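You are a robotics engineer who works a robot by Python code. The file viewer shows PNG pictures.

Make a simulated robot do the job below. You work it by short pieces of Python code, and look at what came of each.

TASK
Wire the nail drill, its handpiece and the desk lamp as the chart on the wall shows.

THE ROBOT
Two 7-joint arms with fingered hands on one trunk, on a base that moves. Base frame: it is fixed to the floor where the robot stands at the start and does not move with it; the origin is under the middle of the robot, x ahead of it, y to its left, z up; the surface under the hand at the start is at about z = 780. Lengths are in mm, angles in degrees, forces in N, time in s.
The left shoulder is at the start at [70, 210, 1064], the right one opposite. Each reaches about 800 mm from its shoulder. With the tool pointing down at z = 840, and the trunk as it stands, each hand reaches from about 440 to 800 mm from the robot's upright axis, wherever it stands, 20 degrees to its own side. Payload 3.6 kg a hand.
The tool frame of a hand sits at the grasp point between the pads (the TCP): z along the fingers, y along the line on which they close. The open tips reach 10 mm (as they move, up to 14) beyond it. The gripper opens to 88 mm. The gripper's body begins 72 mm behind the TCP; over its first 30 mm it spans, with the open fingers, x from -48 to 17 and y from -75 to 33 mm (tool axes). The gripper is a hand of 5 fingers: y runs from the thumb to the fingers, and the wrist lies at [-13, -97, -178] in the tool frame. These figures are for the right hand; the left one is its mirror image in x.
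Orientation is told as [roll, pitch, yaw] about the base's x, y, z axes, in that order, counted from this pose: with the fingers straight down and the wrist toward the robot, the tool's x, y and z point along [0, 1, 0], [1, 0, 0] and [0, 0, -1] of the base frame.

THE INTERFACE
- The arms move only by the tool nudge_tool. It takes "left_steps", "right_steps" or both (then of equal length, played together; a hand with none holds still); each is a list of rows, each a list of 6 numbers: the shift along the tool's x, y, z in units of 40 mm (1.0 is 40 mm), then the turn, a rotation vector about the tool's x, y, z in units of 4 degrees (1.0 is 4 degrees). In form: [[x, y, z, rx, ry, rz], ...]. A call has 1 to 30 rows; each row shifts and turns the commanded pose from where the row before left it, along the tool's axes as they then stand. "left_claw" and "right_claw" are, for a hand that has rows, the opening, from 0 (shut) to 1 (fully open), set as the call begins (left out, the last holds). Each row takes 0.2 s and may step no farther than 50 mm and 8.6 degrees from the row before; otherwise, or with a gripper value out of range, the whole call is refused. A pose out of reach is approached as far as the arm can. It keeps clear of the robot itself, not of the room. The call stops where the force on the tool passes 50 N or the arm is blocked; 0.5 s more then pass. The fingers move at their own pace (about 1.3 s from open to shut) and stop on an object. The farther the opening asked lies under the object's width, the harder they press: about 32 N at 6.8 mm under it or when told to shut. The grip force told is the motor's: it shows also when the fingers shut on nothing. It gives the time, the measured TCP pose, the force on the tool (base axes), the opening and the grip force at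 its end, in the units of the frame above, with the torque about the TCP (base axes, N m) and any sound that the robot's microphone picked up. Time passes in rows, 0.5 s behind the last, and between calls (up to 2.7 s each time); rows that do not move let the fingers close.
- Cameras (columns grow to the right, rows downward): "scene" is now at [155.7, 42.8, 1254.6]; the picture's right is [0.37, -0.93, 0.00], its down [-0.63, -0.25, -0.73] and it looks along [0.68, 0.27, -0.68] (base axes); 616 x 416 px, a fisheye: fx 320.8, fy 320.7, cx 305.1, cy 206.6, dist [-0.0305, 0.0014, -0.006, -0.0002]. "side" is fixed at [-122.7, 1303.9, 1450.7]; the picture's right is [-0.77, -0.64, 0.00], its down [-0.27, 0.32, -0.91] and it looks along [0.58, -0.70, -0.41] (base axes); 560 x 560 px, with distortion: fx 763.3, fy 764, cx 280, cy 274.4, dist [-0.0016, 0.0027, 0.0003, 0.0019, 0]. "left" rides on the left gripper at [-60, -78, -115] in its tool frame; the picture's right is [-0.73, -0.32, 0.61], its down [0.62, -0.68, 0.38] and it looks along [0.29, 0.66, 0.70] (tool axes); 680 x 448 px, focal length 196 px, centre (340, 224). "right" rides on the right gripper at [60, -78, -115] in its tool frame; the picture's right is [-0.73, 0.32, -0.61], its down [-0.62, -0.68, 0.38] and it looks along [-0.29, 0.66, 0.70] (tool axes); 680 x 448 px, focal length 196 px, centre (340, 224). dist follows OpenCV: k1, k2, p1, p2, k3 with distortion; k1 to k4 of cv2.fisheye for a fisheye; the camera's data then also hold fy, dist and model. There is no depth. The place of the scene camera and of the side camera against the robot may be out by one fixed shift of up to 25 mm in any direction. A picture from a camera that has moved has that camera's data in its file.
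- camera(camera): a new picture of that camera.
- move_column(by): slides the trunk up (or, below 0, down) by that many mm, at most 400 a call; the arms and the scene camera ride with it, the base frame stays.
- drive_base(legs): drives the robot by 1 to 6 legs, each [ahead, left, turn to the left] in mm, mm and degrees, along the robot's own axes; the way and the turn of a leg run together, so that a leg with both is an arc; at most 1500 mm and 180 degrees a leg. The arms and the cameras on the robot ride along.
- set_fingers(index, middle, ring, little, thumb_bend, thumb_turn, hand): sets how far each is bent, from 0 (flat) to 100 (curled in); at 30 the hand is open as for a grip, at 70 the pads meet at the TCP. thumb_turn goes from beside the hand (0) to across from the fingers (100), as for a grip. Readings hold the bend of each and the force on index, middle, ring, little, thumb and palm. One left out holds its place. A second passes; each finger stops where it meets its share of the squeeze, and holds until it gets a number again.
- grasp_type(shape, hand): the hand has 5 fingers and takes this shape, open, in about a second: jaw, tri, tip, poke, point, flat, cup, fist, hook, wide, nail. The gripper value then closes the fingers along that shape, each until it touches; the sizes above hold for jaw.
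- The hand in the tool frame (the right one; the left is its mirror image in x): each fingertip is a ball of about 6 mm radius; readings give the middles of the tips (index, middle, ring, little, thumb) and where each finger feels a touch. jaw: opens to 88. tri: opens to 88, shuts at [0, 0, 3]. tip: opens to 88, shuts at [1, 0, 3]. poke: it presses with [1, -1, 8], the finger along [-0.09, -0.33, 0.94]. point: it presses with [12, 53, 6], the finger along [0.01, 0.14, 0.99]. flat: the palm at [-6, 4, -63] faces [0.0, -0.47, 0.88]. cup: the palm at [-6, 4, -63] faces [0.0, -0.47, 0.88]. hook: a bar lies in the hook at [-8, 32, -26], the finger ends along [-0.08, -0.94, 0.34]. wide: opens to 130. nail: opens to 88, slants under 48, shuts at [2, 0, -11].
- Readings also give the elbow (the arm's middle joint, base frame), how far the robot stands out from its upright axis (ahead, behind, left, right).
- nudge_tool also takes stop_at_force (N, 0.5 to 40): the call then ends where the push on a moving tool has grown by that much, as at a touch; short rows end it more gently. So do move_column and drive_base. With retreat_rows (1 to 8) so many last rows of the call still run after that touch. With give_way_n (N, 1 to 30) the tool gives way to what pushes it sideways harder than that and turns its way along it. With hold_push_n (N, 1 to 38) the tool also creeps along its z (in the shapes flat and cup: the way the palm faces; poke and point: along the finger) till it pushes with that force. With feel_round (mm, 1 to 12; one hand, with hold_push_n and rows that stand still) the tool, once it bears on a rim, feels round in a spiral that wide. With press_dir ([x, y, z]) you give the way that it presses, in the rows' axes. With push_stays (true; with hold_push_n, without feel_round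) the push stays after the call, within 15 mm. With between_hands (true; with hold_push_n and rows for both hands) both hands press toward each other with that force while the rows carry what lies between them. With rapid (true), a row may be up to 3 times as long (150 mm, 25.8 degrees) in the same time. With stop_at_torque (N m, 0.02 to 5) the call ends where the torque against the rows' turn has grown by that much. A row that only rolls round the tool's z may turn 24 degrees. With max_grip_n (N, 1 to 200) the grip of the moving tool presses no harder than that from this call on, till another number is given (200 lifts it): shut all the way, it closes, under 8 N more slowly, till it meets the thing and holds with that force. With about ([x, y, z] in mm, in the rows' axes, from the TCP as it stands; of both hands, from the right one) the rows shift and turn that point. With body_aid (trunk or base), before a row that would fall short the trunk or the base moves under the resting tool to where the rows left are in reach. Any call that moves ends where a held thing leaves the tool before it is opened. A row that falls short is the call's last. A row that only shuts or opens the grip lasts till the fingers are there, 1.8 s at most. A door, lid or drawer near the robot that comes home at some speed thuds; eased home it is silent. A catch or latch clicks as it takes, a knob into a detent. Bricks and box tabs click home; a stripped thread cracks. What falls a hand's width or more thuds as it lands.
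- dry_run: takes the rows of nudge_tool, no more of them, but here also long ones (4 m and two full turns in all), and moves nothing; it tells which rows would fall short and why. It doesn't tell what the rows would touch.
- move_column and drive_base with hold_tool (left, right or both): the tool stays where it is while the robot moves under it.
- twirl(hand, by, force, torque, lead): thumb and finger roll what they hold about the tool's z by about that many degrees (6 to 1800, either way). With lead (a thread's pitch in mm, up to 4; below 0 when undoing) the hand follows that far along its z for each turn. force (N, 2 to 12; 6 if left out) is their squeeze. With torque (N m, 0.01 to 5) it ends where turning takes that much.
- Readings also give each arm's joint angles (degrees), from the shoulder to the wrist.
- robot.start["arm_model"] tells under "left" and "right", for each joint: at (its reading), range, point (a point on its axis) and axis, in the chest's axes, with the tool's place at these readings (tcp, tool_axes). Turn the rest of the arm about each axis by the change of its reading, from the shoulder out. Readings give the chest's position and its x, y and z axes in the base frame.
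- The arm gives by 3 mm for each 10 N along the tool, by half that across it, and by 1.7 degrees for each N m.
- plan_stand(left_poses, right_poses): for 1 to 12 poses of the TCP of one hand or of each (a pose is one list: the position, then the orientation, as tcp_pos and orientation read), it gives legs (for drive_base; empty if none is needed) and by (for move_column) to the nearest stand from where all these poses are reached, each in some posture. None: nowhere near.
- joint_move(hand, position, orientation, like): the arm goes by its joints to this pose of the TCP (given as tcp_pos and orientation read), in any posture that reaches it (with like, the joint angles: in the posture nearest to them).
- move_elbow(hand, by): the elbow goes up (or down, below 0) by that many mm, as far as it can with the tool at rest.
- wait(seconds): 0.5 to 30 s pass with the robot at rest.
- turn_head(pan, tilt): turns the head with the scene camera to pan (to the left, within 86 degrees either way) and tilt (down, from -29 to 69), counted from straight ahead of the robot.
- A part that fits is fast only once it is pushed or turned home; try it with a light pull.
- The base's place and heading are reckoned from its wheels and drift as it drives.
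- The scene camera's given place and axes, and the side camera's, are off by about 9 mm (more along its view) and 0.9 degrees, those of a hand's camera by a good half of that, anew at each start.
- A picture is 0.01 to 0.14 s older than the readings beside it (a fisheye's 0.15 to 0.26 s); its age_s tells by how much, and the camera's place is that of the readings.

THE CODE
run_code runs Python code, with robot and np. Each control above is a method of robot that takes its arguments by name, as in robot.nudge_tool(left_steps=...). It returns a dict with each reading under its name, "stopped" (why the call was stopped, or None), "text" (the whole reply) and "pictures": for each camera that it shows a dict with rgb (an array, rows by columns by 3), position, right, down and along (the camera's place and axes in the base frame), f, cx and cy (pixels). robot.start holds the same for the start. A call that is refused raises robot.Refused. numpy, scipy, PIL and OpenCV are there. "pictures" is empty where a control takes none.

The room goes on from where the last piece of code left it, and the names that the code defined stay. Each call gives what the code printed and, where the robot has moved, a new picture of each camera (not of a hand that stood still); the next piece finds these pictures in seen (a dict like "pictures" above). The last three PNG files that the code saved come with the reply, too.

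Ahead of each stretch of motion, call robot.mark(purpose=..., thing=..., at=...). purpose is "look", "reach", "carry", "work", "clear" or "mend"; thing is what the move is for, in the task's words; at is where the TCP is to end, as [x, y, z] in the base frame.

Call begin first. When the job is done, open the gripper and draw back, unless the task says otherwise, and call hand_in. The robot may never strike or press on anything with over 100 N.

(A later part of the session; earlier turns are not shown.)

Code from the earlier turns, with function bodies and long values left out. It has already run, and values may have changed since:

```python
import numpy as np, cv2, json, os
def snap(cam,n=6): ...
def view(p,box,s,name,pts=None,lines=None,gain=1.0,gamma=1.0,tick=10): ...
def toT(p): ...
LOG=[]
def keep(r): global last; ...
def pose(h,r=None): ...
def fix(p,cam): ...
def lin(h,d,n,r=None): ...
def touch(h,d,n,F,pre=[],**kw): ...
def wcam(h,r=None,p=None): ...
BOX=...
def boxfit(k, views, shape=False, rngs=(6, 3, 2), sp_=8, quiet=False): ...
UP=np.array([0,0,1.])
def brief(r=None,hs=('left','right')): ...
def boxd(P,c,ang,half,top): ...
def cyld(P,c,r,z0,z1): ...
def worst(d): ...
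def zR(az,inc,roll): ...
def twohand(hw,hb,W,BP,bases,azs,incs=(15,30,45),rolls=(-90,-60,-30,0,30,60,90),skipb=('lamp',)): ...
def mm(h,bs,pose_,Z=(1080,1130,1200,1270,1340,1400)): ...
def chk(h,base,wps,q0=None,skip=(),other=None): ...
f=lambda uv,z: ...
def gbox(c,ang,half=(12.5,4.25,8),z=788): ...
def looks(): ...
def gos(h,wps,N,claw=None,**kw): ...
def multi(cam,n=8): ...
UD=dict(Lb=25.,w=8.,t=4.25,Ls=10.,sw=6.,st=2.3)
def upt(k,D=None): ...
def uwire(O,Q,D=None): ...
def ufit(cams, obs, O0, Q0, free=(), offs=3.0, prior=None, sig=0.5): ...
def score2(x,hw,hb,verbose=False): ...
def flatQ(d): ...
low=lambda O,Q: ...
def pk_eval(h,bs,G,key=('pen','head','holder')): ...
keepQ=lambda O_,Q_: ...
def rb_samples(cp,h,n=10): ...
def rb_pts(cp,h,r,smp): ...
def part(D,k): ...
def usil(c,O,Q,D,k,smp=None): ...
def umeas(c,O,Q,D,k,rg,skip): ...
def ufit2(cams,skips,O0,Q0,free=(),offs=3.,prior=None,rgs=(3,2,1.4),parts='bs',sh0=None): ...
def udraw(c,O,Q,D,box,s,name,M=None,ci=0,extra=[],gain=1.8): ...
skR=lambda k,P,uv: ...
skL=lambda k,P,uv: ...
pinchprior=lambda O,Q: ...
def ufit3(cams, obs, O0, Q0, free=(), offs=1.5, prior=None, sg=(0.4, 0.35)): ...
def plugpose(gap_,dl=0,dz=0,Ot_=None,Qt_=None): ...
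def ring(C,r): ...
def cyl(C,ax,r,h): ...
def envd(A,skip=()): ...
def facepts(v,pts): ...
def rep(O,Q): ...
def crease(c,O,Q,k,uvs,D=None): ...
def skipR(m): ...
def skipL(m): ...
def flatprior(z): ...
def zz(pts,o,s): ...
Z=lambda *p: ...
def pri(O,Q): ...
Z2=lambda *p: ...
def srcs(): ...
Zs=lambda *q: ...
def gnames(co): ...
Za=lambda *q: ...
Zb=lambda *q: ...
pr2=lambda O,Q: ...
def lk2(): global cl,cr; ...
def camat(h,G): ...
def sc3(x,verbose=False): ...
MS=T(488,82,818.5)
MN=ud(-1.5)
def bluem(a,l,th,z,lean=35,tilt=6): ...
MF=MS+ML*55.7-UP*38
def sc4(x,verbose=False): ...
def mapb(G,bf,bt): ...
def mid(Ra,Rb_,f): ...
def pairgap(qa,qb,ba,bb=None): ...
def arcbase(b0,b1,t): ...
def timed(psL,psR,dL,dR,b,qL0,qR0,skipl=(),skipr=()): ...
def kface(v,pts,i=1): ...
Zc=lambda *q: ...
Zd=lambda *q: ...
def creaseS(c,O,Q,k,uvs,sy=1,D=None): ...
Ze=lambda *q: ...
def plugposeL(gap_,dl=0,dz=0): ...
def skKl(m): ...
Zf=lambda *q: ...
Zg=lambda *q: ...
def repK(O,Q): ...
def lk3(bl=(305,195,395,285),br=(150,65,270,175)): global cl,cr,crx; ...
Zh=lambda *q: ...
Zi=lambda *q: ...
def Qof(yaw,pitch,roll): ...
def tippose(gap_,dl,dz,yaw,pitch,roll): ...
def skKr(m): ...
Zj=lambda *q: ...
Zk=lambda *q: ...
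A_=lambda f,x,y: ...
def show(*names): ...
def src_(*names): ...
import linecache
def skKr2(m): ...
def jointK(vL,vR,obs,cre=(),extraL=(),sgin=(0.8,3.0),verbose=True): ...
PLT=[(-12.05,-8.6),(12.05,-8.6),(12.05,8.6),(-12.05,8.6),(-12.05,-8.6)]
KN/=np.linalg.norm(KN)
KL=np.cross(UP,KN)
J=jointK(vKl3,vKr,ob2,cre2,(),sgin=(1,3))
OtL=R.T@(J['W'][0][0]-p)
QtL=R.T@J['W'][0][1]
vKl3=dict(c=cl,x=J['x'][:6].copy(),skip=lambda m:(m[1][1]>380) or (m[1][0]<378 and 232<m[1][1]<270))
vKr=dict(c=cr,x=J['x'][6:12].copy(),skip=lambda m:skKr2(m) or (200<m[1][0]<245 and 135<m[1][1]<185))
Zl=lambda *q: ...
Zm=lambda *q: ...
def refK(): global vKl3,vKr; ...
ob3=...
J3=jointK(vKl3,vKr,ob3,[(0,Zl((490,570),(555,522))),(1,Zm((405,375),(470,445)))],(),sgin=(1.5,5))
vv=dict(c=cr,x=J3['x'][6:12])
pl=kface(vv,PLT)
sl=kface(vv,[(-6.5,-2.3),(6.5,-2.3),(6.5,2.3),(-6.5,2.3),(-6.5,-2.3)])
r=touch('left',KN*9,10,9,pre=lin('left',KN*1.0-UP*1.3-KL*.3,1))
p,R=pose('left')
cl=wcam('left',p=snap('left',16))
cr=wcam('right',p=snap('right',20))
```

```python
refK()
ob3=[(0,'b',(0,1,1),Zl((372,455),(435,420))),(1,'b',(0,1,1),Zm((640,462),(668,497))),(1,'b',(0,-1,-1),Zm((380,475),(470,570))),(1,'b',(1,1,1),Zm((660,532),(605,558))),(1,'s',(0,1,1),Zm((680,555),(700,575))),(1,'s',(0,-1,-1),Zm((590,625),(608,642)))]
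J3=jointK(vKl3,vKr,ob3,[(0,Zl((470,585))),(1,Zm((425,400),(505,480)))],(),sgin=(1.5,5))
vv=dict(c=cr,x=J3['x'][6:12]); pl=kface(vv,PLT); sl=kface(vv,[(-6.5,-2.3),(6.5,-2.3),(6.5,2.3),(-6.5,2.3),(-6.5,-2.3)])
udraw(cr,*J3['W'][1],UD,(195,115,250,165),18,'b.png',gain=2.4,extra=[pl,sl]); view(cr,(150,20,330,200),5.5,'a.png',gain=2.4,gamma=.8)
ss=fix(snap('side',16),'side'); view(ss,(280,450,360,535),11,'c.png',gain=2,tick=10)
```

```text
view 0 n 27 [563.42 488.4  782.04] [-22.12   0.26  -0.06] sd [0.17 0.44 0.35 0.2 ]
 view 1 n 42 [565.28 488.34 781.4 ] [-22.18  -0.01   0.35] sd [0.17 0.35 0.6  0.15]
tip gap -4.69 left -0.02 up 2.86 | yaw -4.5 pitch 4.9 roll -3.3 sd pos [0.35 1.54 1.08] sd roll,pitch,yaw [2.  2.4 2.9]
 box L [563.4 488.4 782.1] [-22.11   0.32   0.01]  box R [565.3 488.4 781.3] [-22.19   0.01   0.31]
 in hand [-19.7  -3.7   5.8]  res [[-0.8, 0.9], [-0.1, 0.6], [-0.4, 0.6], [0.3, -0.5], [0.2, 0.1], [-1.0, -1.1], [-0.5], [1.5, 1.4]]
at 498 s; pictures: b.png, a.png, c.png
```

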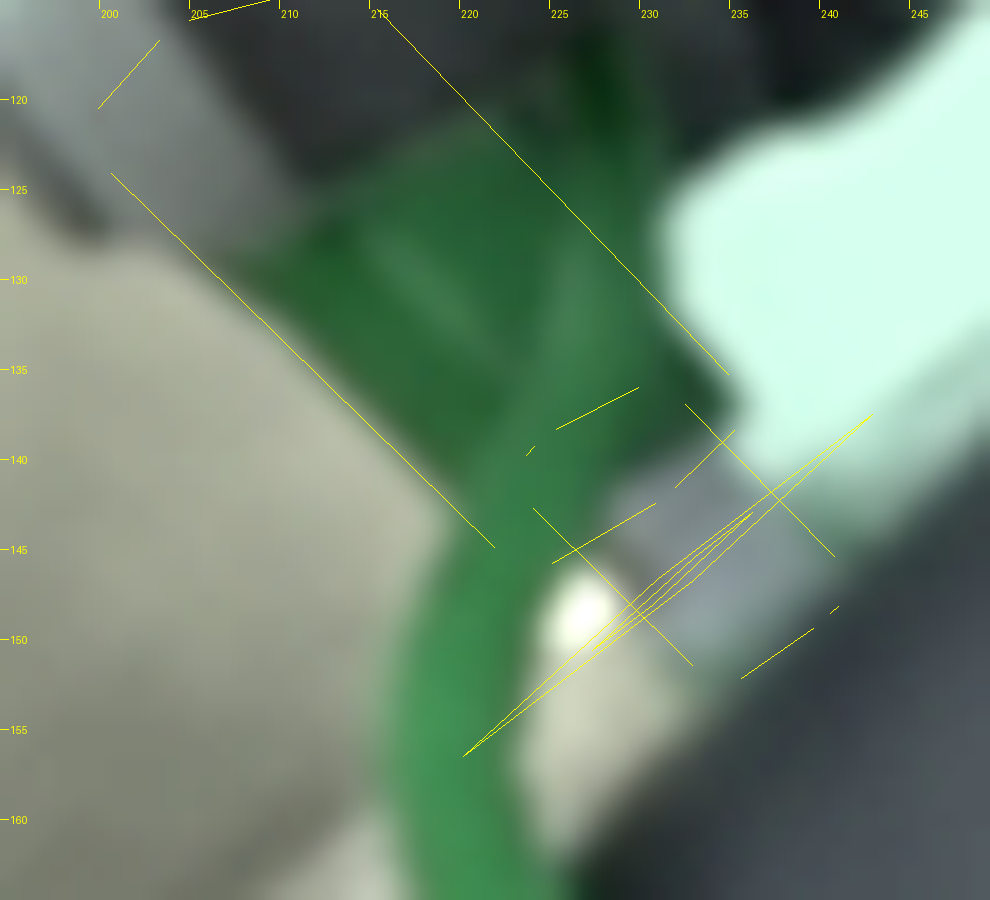

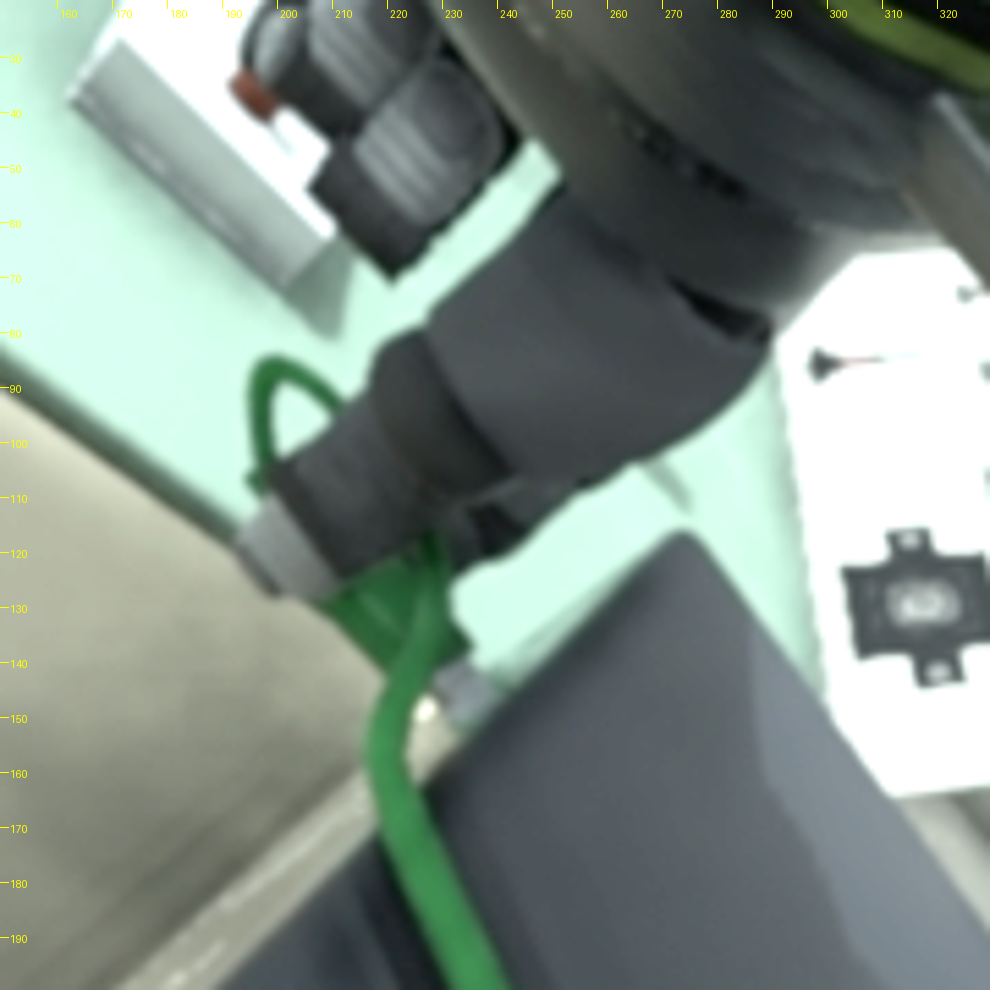

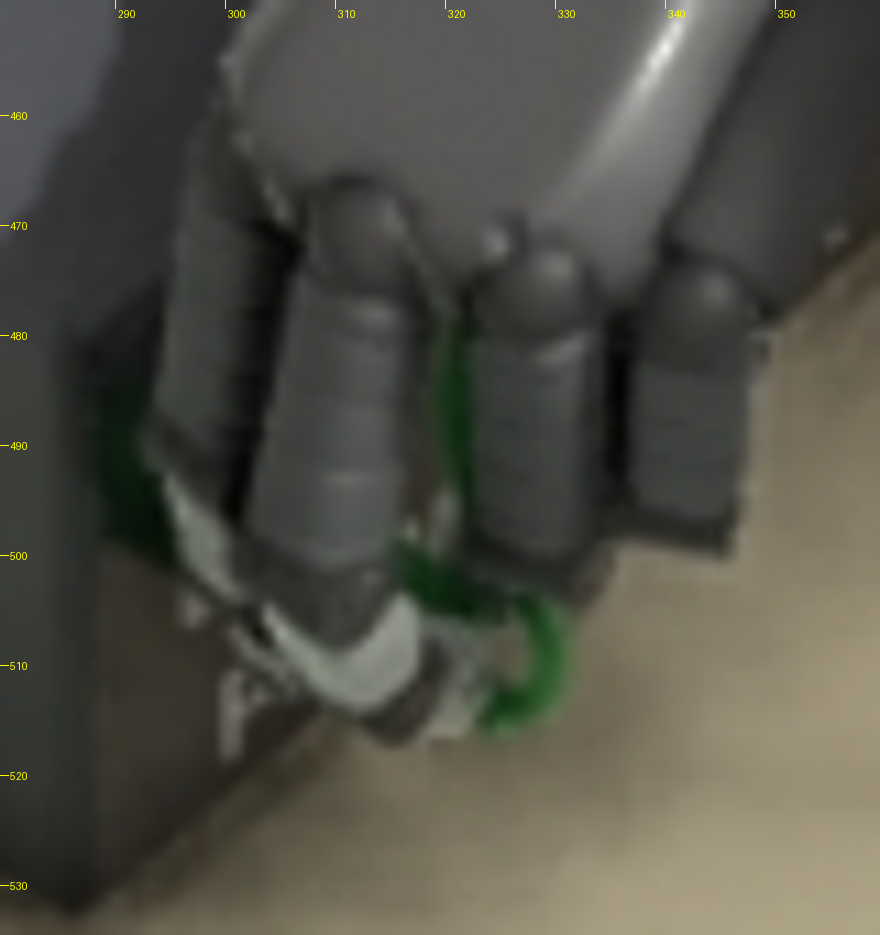

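```python
r=touch('left',KN*11+KL*.7,11,12.5); p,R=pose('left'); repK(p+R@OtL,R@QtL); print(r.get('left_touch'), 'F along',np.array(r['left_contact_force'])@np.c_[KN,KL,UP]); brief(r,('right',))
cl=wcam('left',p=snap('left',16)); cr=wcam('right',p=snap('right',20))
view(cl,(300,215,380,295),11,'a.png',gain=2.4,gamma=.85,tick=5); view(cr,(180,95,255,175),12,'b.png',gain=2.4,gamma=.85,tick=5)
```

```text
t 500.7 stopped: stopped in row 11 (left hand): the force on the tool changed by as much as was asked; the commanded pose now lies on the row's line, as far along as the tool got base [123.5, 181.3, 39.2] chest [124.7, 185.3, 1328.2]
left T [566.  550.6 827.2] ori [-1.3, -4.8, 91.7] F [-6.6, 2.8, 0.5] M [0.02, 0.03, 0.0] open 5.9 grip 7.3 
    q [43.1, 42.5, -86.1, 86.9, 12.6, -77.5, 120.6] ff [5.1, 8.0, 0.0, 0.1, 7.9, 0.0]
tip: gap -8.9 left 2.2 up 1.2 | yaw 0.2 pitch 1.1 roll 0.3 | relief gap 30.1 left 2.1 up 0.5
[[-7.8, 6.1, 3.8], [6.0, 2.9, 4.2], None, None, [2.2, -11.2, 3.0]] F along [-6.62  2.74  0.5 ]
t 500.7 stopped: stopped in row 11 (left hand): the force on the tool changed by as much as was asked; the commanded pose now lies on the row's line, as far along as the tool got base [123.5, 181.3, 39.2] chest [124.7, 185.3, 1328.2]
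right T [642.  416.5 873.9] ori [-17.7, -18.5, 82.9] F [-0.7, 4.3, 19.4] M [0.06, 0.05, -0.04] open 0.0 grip 0.0 
    q [56.3, -1.1, -108.4, 67.0, -7.7, -46.3, 78.0] ff [19.0, 0.0, 0.0, 0.1, 0.0, 0.0]
at 501 s; pictures: scene, side, a.png, b.png
```

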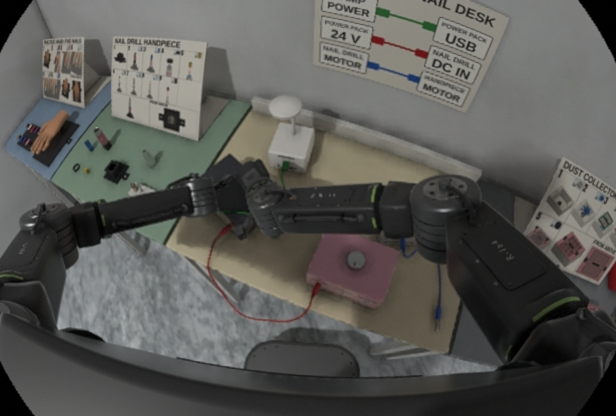

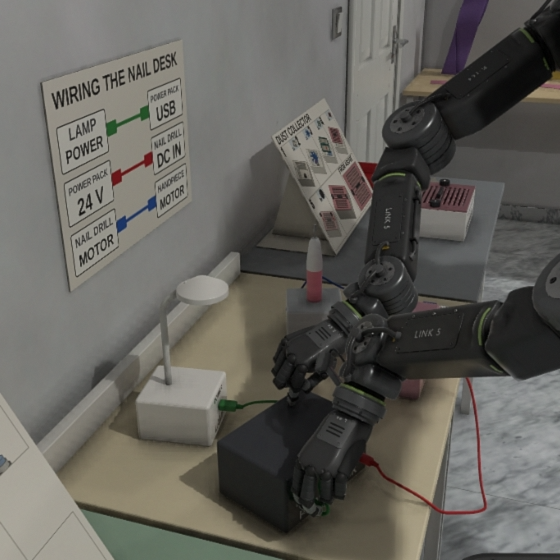

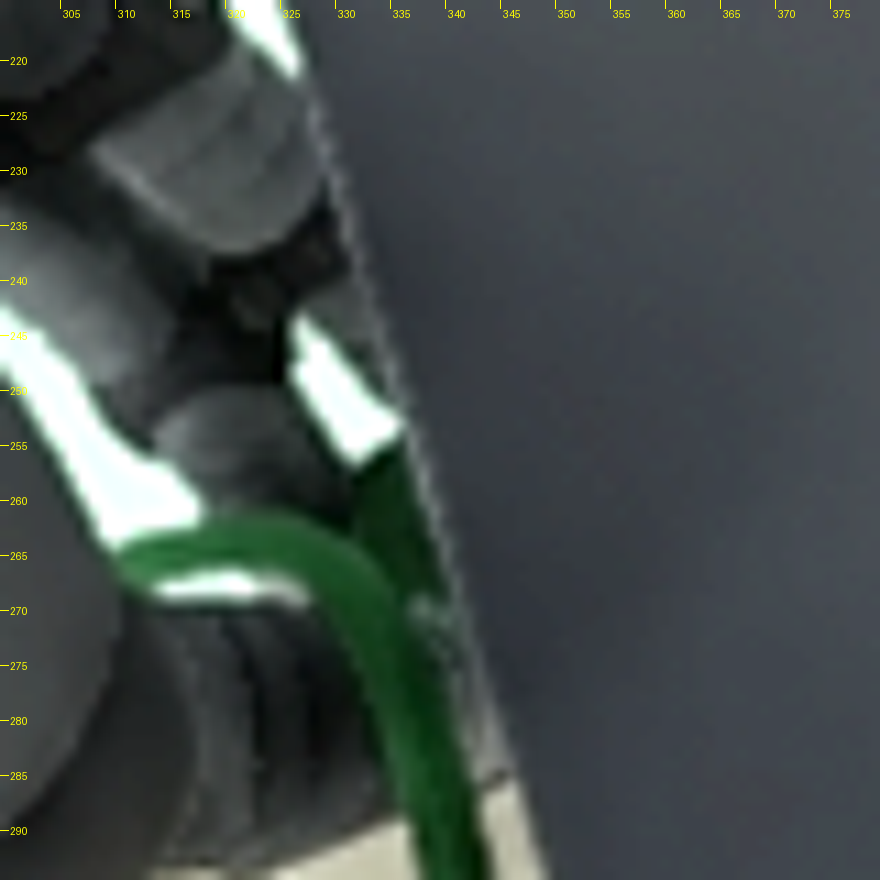

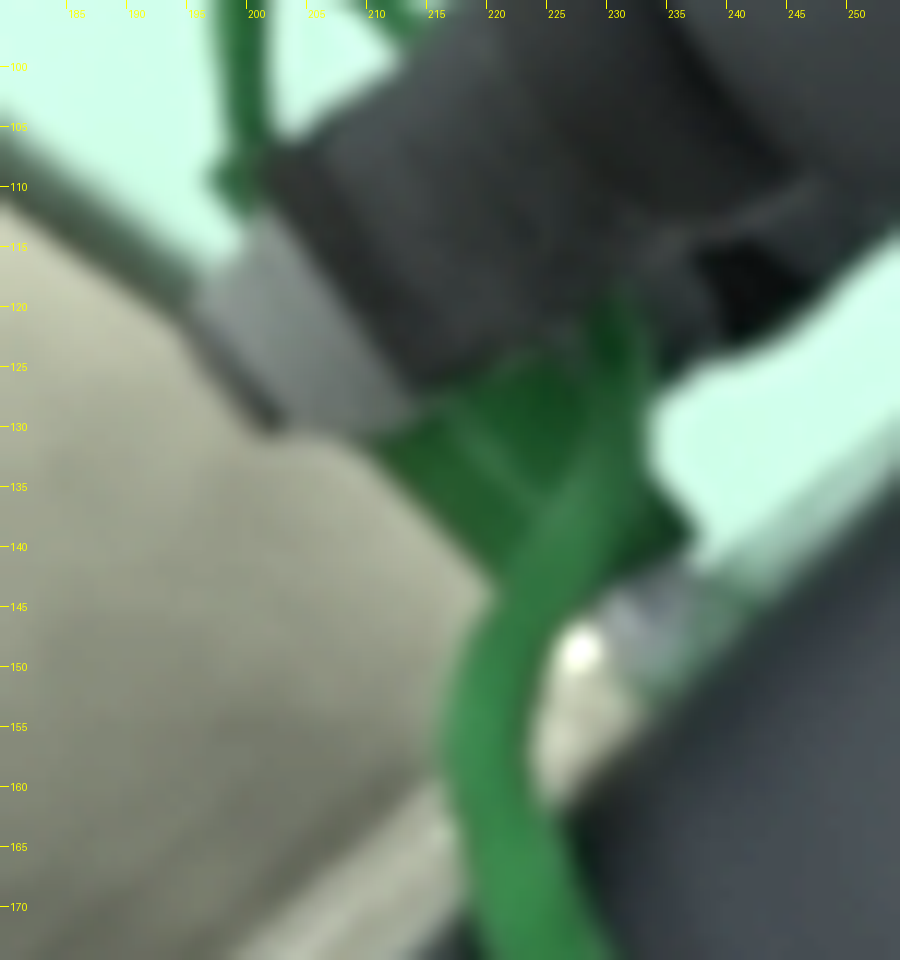

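```python
r=touch('left',KN*10,10,13,pre=lin('left',KL*1.3+UP*.4+KN*.5,1)); p,R=pose('left'); repK(p+R@OtL,R@QtL); print(r.get('left_touch'), 'F along',np.array(r['left_contact_force'])@np.c_[KN,KL,UP]); brief(r,('right',))
cl=wcam('left',p=snap('left',16)); cr=wcam('right',p=snap('right',20))
view(cr,(180,95,255,175),12,'b.png',gain=2.4,gamma=.85,tick=5)
```

```text
t 503.2 stopped: None base [123.2, 181.3, 39.3] chest [122.5, 185.3, 1328.6]
left T [570.1 550.3 827.5] ori [-1.6, -4.9, 91.5] F [-17.0, 2.6, 1.0] M [0.04, 0.12, 0.04] open 5.9 grip 7.8 
    q [43.3, 41.6, -85.7, 85.7, 12.5, -77.1, 120.0] ff [4.9, 17.3, 0.0, 0.1, 8.1, 0.0]
   >>> ['heard: snap']
tip: gap -12.8 left 3.4 up 1.7 | yaw -0.0 pitch 1.4 roll 0.4 | relief gap 26.2 left 3.4 up 0.7
[[-8.0, 5.6, 4.2], [4.8, 2.9, 6.5], None, None, [2.3, -10.2, 2.9]] F along [-17.02   2.45   1.  ]
t 503.2 stopped: None base [123.2, 181.3, 39.3] chest [122.5, 185.3, 1328.6]
right T [640.4 415.2 874.1] ori [-18.0, -18.4, 82.8] F [-1.0, -0.1, 16.7] M [0.05, 0.05, 0.0] open 0.0 grip 0.0 
    q [56.3, -0.9, -108.4, 67.2, -7.5, -46.4, 77.8] ff [15.8, 0.0, 0.1, 0.0, 0.1, 0.0]
   >>> ['heard: snap']
at 503 s; pictures: scene, left, side, b.png
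```

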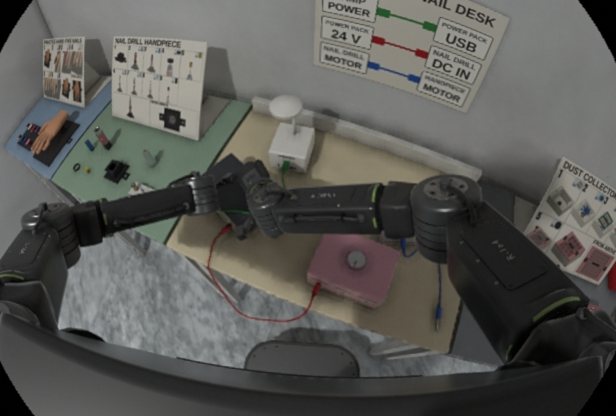

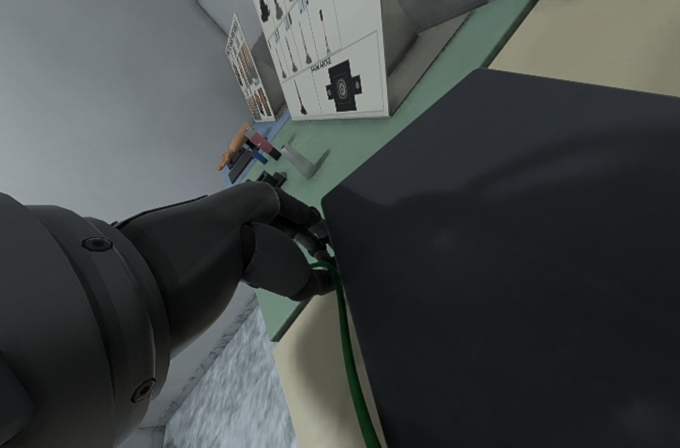

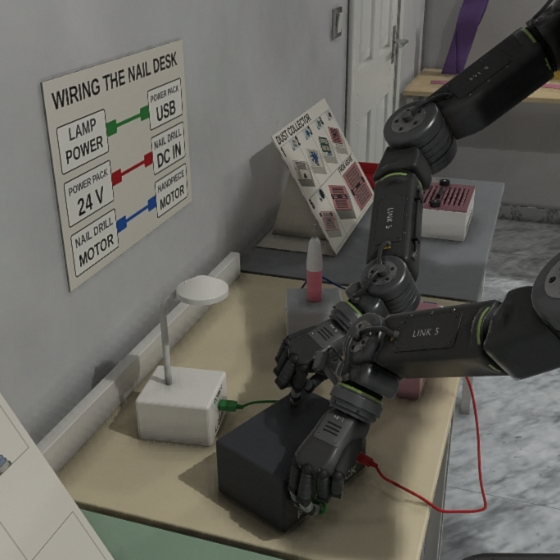

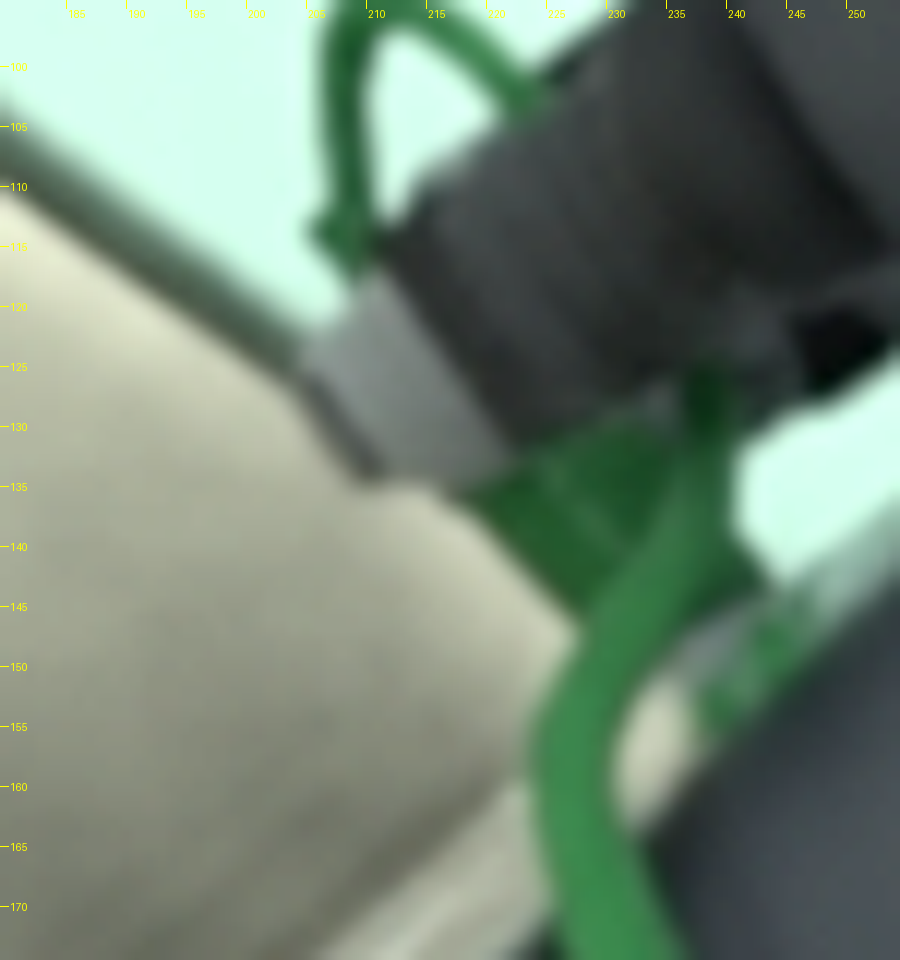

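```python
p,R=pose('left'); robot.mark(purpose='work',thing='light pull on the green USB plug',at=(p-KN*5).round().tolist())
r=keep(robot.nudge_tool(left_steps=lin('left',-KN*6.5,3))); brief(r,('left',)); print('F along',np.array(r['left_contact_force'])@np.c_[KN,KL,UP]); p1=pose('left')[0]
r=touch('left',-KN*4,5,3.0); print('F along',np.array(r['left_contact_force'])@np.c_[KN,KL,UP],'moved',(pose('left')[0]-p1)@KN); brief(r,('right',))
cl=wcam('left',p=snap('left',16)); cr=wcam('right',p=snap('right',20))
view(cr,(180,95,255,175),12,'b.png',gain=2.4,gamma=.85,tick=5)
```

```text
t 504.3 stopped: None base [123.5, 181.3, 39.3] chest [124.4, 185.3, 1327.6]
left T [570.3 550.5 828.3] ori [-1.7, -4.8, 91.5] F [-6.0, 2.0, 0.5] M [0.0, 0.06, 0.02] open 5.9 grip 7.2 
    q [43.0, 42.1, -85.6, 86.4, 12.4, -77.2, 120.2] ff [5.0, 8.7, 0.0, 0.1, 8.1, 0.0]
F along [-6.02  1.95  0.5 ]
t 505.7 stopped: None base [123.4, 181.3, 39.3] chest [125.4, 186.3, 1326.5]
left T [567.2 550.6 829.2] ori [-1.9, -4.9, 91.4] F [1.8, 1.0, -1.0] M [0.01, -0.01, 0.01] open 5.8 grip 7.5 
    q [42.8, 42.7, -85.5, 87.2, 12.1, -77.1, 120.4] ff [4.9, 4.5, 0.0, 0.0, 8.4, 0.0]
F along [ 1.79  1.02 -1.  ] moved -2.891015139374048
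t 505.7 stopped: None base [123.4, 181.3, 39.3] chest [125.4, 186.3, 1326.5]
right T [641.9 416.3 872.7] ori [-17.6, -18.4, 82.8] F [-3.1, 4.5, 18.1] M [0.03, 0.09, -0.02] open 0.0 grip 0.2 
    q [56.3, -1.1, -108.3, 67.2, -7.4, -46.4, 77.7] ff [17.8, 0.0, 0.0, 0.1, 0.1, 0.0]
at 506 s; pictures: scene, side, b.png
```

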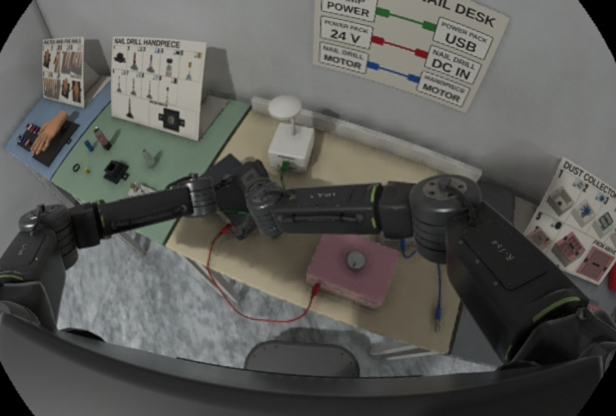

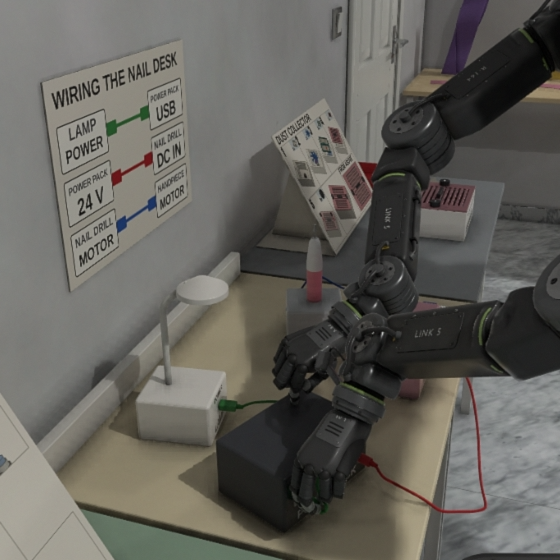

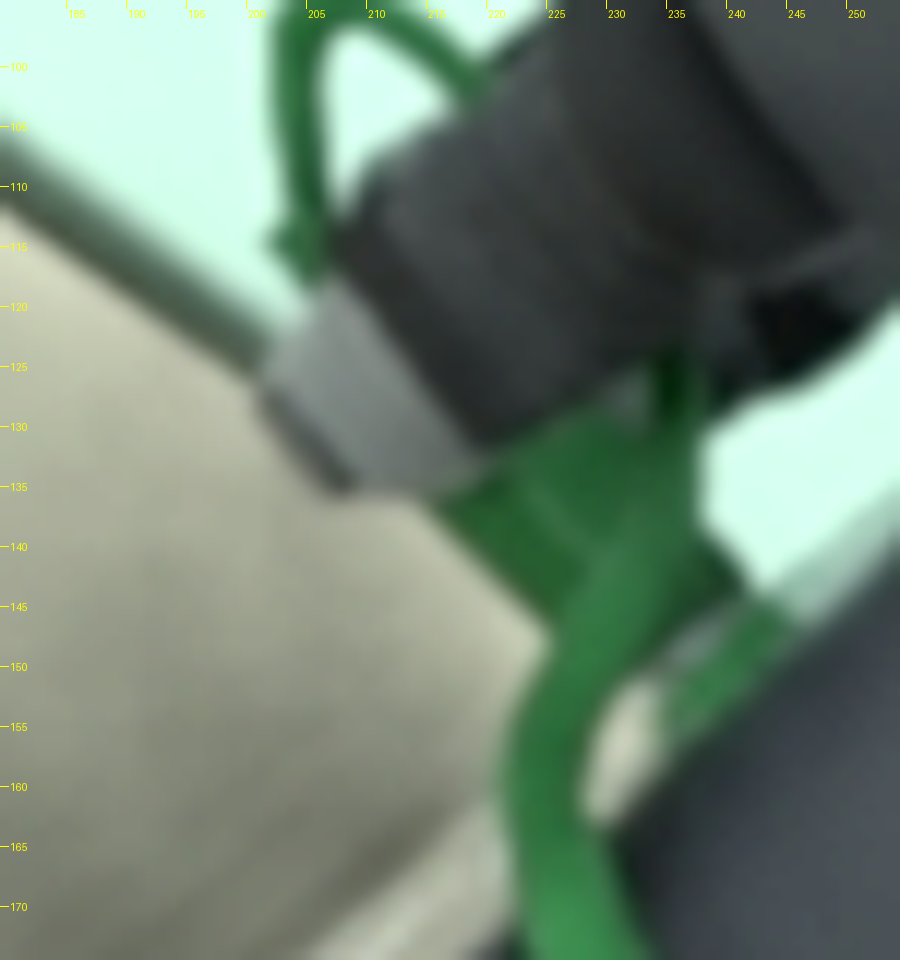

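```python
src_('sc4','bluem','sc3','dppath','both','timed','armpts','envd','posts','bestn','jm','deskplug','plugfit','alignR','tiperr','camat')
print(BOX['P'], toT(MS), toT(MN), toT(MF))
```

```text
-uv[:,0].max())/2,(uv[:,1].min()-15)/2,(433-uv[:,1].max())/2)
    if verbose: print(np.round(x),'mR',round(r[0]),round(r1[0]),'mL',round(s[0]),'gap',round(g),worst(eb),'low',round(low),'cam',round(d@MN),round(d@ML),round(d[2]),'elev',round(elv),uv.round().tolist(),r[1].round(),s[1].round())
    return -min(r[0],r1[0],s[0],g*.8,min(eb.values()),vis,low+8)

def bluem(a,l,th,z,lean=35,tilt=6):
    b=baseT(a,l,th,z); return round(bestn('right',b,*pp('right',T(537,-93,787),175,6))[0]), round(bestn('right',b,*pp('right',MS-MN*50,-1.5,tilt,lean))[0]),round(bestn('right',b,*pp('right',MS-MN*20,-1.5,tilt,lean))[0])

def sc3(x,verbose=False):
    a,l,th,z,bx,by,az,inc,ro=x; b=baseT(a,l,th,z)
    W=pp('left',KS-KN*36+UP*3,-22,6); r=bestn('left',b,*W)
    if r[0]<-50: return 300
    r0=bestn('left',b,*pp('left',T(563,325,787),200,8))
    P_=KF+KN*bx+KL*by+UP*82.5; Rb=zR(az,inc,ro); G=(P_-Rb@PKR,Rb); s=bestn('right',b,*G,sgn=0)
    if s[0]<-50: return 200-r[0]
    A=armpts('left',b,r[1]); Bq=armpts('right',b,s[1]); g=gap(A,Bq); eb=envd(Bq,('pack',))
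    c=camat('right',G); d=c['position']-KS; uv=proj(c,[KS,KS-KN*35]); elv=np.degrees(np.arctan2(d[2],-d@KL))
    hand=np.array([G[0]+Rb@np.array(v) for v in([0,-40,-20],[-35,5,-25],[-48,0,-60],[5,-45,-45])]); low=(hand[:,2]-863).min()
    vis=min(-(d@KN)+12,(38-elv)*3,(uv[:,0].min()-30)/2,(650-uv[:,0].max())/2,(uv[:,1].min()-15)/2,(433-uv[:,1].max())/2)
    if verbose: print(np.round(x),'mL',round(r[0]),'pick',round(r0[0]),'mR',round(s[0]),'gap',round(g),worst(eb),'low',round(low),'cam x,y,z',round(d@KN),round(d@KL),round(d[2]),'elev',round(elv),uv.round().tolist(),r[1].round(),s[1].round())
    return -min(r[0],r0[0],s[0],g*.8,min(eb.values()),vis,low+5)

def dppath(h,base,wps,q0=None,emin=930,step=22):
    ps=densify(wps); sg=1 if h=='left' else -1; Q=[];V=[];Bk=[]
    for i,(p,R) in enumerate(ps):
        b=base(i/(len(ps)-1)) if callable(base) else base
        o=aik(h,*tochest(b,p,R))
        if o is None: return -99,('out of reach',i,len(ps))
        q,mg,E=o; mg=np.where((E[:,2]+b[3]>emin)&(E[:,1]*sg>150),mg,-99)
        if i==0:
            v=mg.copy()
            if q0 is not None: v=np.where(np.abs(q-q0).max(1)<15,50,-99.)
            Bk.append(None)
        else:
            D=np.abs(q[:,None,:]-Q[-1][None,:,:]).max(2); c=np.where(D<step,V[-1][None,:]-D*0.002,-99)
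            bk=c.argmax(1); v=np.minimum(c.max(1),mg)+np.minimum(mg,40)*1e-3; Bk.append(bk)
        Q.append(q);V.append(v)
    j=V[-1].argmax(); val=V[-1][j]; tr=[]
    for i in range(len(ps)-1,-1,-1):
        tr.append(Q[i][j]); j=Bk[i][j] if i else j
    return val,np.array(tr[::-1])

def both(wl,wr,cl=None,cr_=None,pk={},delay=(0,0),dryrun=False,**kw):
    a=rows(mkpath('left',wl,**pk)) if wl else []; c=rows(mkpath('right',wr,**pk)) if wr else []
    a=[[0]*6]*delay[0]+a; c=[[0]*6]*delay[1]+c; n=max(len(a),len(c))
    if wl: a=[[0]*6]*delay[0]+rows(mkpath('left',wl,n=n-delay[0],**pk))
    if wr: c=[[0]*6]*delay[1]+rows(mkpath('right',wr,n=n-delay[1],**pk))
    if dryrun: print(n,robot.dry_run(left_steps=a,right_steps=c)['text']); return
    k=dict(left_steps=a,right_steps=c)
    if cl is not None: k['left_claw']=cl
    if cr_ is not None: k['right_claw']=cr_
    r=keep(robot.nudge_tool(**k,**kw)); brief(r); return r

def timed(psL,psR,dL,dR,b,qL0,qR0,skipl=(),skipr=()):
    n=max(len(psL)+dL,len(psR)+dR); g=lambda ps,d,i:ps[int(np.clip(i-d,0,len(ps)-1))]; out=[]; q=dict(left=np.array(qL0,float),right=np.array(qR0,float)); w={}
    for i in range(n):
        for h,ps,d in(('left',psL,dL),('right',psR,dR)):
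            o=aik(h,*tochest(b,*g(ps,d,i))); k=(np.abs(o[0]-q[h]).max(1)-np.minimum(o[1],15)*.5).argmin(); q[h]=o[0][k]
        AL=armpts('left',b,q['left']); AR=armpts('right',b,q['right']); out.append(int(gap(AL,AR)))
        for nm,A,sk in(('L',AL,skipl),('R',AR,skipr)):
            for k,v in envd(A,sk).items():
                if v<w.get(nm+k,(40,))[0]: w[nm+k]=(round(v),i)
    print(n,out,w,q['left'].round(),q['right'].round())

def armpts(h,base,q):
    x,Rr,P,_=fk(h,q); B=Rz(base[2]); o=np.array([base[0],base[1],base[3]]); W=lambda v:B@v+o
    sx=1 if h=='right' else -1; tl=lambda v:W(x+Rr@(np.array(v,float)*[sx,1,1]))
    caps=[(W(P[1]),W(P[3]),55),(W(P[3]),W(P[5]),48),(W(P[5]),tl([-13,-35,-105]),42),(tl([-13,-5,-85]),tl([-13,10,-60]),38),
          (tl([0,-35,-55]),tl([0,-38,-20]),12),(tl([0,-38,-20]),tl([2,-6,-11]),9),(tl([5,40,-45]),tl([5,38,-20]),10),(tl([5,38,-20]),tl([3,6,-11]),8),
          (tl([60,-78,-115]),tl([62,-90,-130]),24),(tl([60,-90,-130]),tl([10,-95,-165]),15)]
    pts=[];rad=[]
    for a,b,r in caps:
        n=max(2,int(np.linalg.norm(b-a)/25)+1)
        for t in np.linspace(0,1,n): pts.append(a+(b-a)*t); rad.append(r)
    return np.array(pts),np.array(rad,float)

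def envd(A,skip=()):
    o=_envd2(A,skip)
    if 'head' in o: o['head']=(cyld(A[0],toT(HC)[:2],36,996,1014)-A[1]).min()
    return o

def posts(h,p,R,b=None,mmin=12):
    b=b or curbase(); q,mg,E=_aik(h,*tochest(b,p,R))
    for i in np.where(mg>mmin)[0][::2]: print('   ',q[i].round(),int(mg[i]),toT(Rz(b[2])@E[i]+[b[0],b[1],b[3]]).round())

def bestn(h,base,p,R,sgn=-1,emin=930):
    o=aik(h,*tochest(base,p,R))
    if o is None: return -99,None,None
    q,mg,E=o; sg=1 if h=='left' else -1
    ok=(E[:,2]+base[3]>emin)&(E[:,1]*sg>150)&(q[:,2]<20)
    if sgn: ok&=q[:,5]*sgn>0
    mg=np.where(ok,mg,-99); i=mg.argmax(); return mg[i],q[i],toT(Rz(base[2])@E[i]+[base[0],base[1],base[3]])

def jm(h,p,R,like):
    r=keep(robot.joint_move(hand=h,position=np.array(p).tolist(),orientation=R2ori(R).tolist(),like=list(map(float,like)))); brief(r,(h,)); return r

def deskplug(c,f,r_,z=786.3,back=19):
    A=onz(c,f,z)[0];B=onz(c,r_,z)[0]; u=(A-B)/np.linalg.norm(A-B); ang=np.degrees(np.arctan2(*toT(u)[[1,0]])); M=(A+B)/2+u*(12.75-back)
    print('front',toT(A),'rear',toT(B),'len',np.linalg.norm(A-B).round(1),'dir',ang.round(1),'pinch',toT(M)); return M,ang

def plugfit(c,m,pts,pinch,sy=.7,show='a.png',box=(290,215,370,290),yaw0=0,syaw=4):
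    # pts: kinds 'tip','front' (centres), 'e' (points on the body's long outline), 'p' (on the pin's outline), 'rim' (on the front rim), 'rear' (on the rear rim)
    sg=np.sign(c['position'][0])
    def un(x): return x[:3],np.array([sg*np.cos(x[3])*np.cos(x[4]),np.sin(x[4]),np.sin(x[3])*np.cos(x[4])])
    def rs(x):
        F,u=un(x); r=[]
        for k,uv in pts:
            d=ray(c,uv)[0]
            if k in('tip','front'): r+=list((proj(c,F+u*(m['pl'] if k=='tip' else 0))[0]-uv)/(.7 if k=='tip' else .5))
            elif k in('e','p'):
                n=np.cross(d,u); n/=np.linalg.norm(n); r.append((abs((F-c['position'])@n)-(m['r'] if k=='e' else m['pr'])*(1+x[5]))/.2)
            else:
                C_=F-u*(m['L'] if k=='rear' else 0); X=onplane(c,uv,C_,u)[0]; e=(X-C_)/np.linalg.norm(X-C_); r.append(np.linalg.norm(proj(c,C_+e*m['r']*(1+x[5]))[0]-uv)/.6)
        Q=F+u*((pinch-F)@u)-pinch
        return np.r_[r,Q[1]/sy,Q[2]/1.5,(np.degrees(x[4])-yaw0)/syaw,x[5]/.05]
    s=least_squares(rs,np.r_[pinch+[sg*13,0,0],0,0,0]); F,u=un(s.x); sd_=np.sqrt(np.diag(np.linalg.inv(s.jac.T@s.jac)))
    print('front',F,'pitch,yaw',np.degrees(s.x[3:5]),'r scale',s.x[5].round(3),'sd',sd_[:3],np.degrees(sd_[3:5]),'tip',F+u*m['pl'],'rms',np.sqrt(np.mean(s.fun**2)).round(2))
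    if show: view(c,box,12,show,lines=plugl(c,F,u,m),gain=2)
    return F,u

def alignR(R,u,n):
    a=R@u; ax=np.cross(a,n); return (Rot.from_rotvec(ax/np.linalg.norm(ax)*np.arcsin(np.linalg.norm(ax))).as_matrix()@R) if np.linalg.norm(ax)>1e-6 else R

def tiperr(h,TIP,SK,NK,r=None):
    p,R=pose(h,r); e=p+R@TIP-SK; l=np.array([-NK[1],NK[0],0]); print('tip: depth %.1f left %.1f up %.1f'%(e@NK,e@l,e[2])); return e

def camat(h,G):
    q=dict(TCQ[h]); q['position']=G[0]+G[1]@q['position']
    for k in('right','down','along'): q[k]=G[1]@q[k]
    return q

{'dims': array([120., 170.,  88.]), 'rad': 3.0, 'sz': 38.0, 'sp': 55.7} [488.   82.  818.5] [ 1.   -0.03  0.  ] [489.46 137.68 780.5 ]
at 506 s; pictures: none, as the robot has not moved
```

```python
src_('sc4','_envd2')
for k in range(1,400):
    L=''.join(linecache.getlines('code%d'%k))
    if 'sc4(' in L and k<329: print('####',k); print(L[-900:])
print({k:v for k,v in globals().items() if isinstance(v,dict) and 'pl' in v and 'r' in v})
sc=fix(snap('scene',12),'scene'); view(sc,(290,180,480,370),5.5,'a.png',gain=1.5,gamma=.9)
```

```text
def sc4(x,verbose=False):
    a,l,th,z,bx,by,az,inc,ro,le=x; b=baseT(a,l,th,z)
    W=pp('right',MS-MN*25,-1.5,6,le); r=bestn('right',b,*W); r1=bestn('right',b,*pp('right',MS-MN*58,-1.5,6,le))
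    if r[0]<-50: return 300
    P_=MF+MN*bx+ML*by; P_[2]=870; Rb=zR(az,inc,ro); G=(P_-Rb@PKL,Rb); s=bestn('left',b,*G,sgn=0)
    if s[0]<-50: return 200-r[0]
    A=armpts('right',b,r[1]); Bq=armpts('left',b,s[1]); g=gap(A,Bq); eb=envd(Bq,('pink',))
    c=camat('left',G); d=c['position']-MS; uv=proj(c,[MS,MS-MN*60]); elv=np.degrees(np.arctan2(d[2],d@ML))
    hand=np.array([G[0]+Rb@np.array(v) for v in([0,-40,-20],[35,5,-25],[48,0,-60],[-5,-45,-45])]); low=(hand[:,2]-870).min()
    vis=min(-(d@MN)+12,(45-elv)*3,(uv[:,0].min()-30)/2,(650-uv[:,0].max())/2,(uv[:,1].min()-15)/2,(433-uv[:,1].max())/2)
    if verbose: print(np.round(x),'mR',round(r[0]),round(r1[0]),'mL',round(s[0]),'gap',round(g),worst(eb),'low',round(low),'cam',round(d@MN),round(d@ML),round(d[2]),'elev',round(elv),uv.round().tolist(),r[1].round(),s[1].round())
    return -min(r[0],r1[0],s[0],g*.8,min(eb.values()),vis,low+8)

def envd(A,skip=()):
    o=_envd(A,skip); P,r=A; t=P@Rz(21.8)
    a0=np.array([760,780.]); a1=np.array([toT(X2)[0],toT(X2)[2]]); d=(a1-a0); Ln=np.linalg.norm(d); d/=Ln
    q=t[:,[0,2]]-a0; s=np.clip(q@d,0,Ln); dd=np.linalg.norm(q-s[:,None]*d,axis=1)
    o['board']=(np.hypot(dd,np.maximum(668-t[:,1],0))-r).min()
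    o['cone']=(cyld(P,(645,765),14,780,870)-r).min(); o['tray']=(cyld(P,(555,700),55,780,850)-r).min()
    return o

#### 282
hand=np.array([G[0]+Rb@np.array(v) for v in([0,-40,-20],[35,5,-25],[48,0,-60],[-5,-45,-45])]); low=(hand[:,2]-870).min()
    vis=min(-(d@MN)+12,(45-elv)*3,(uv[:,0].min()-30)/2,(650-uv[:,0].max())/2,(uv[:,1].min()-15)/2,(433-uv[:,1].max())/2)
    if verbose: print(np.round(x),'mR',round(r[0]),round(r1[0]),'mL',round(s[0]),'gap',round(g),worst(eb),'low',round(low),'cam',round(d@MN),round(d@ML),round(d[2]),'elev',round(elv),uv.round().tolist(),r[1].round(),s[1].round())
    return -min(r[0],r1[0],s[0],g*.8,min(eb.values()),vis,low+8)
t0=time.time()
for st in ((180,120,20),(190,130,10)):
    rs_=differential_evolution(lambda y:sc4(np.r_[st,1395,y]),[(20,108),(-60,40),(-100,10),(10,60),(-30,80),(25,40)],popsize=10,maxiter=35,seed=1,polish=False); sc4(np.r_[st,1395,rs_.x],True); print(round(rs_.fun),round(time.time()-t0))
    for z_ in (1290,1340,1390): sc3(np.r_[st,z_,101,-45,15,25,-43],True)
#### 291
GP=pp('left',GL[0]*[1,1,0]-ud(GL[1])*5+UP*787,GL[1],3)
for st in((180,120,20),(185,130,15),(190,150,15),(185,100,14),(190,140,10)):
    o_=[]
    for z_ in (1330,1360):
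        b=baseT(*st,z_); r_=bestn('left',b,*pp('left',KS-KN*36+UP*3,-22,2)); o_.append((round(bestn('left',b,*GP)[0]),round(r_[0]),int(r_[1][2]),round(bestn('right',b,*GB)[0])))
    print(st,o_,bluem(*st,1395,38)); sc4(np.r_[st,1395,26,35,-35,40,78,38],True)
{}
at 506 s; pictures: a.png
```

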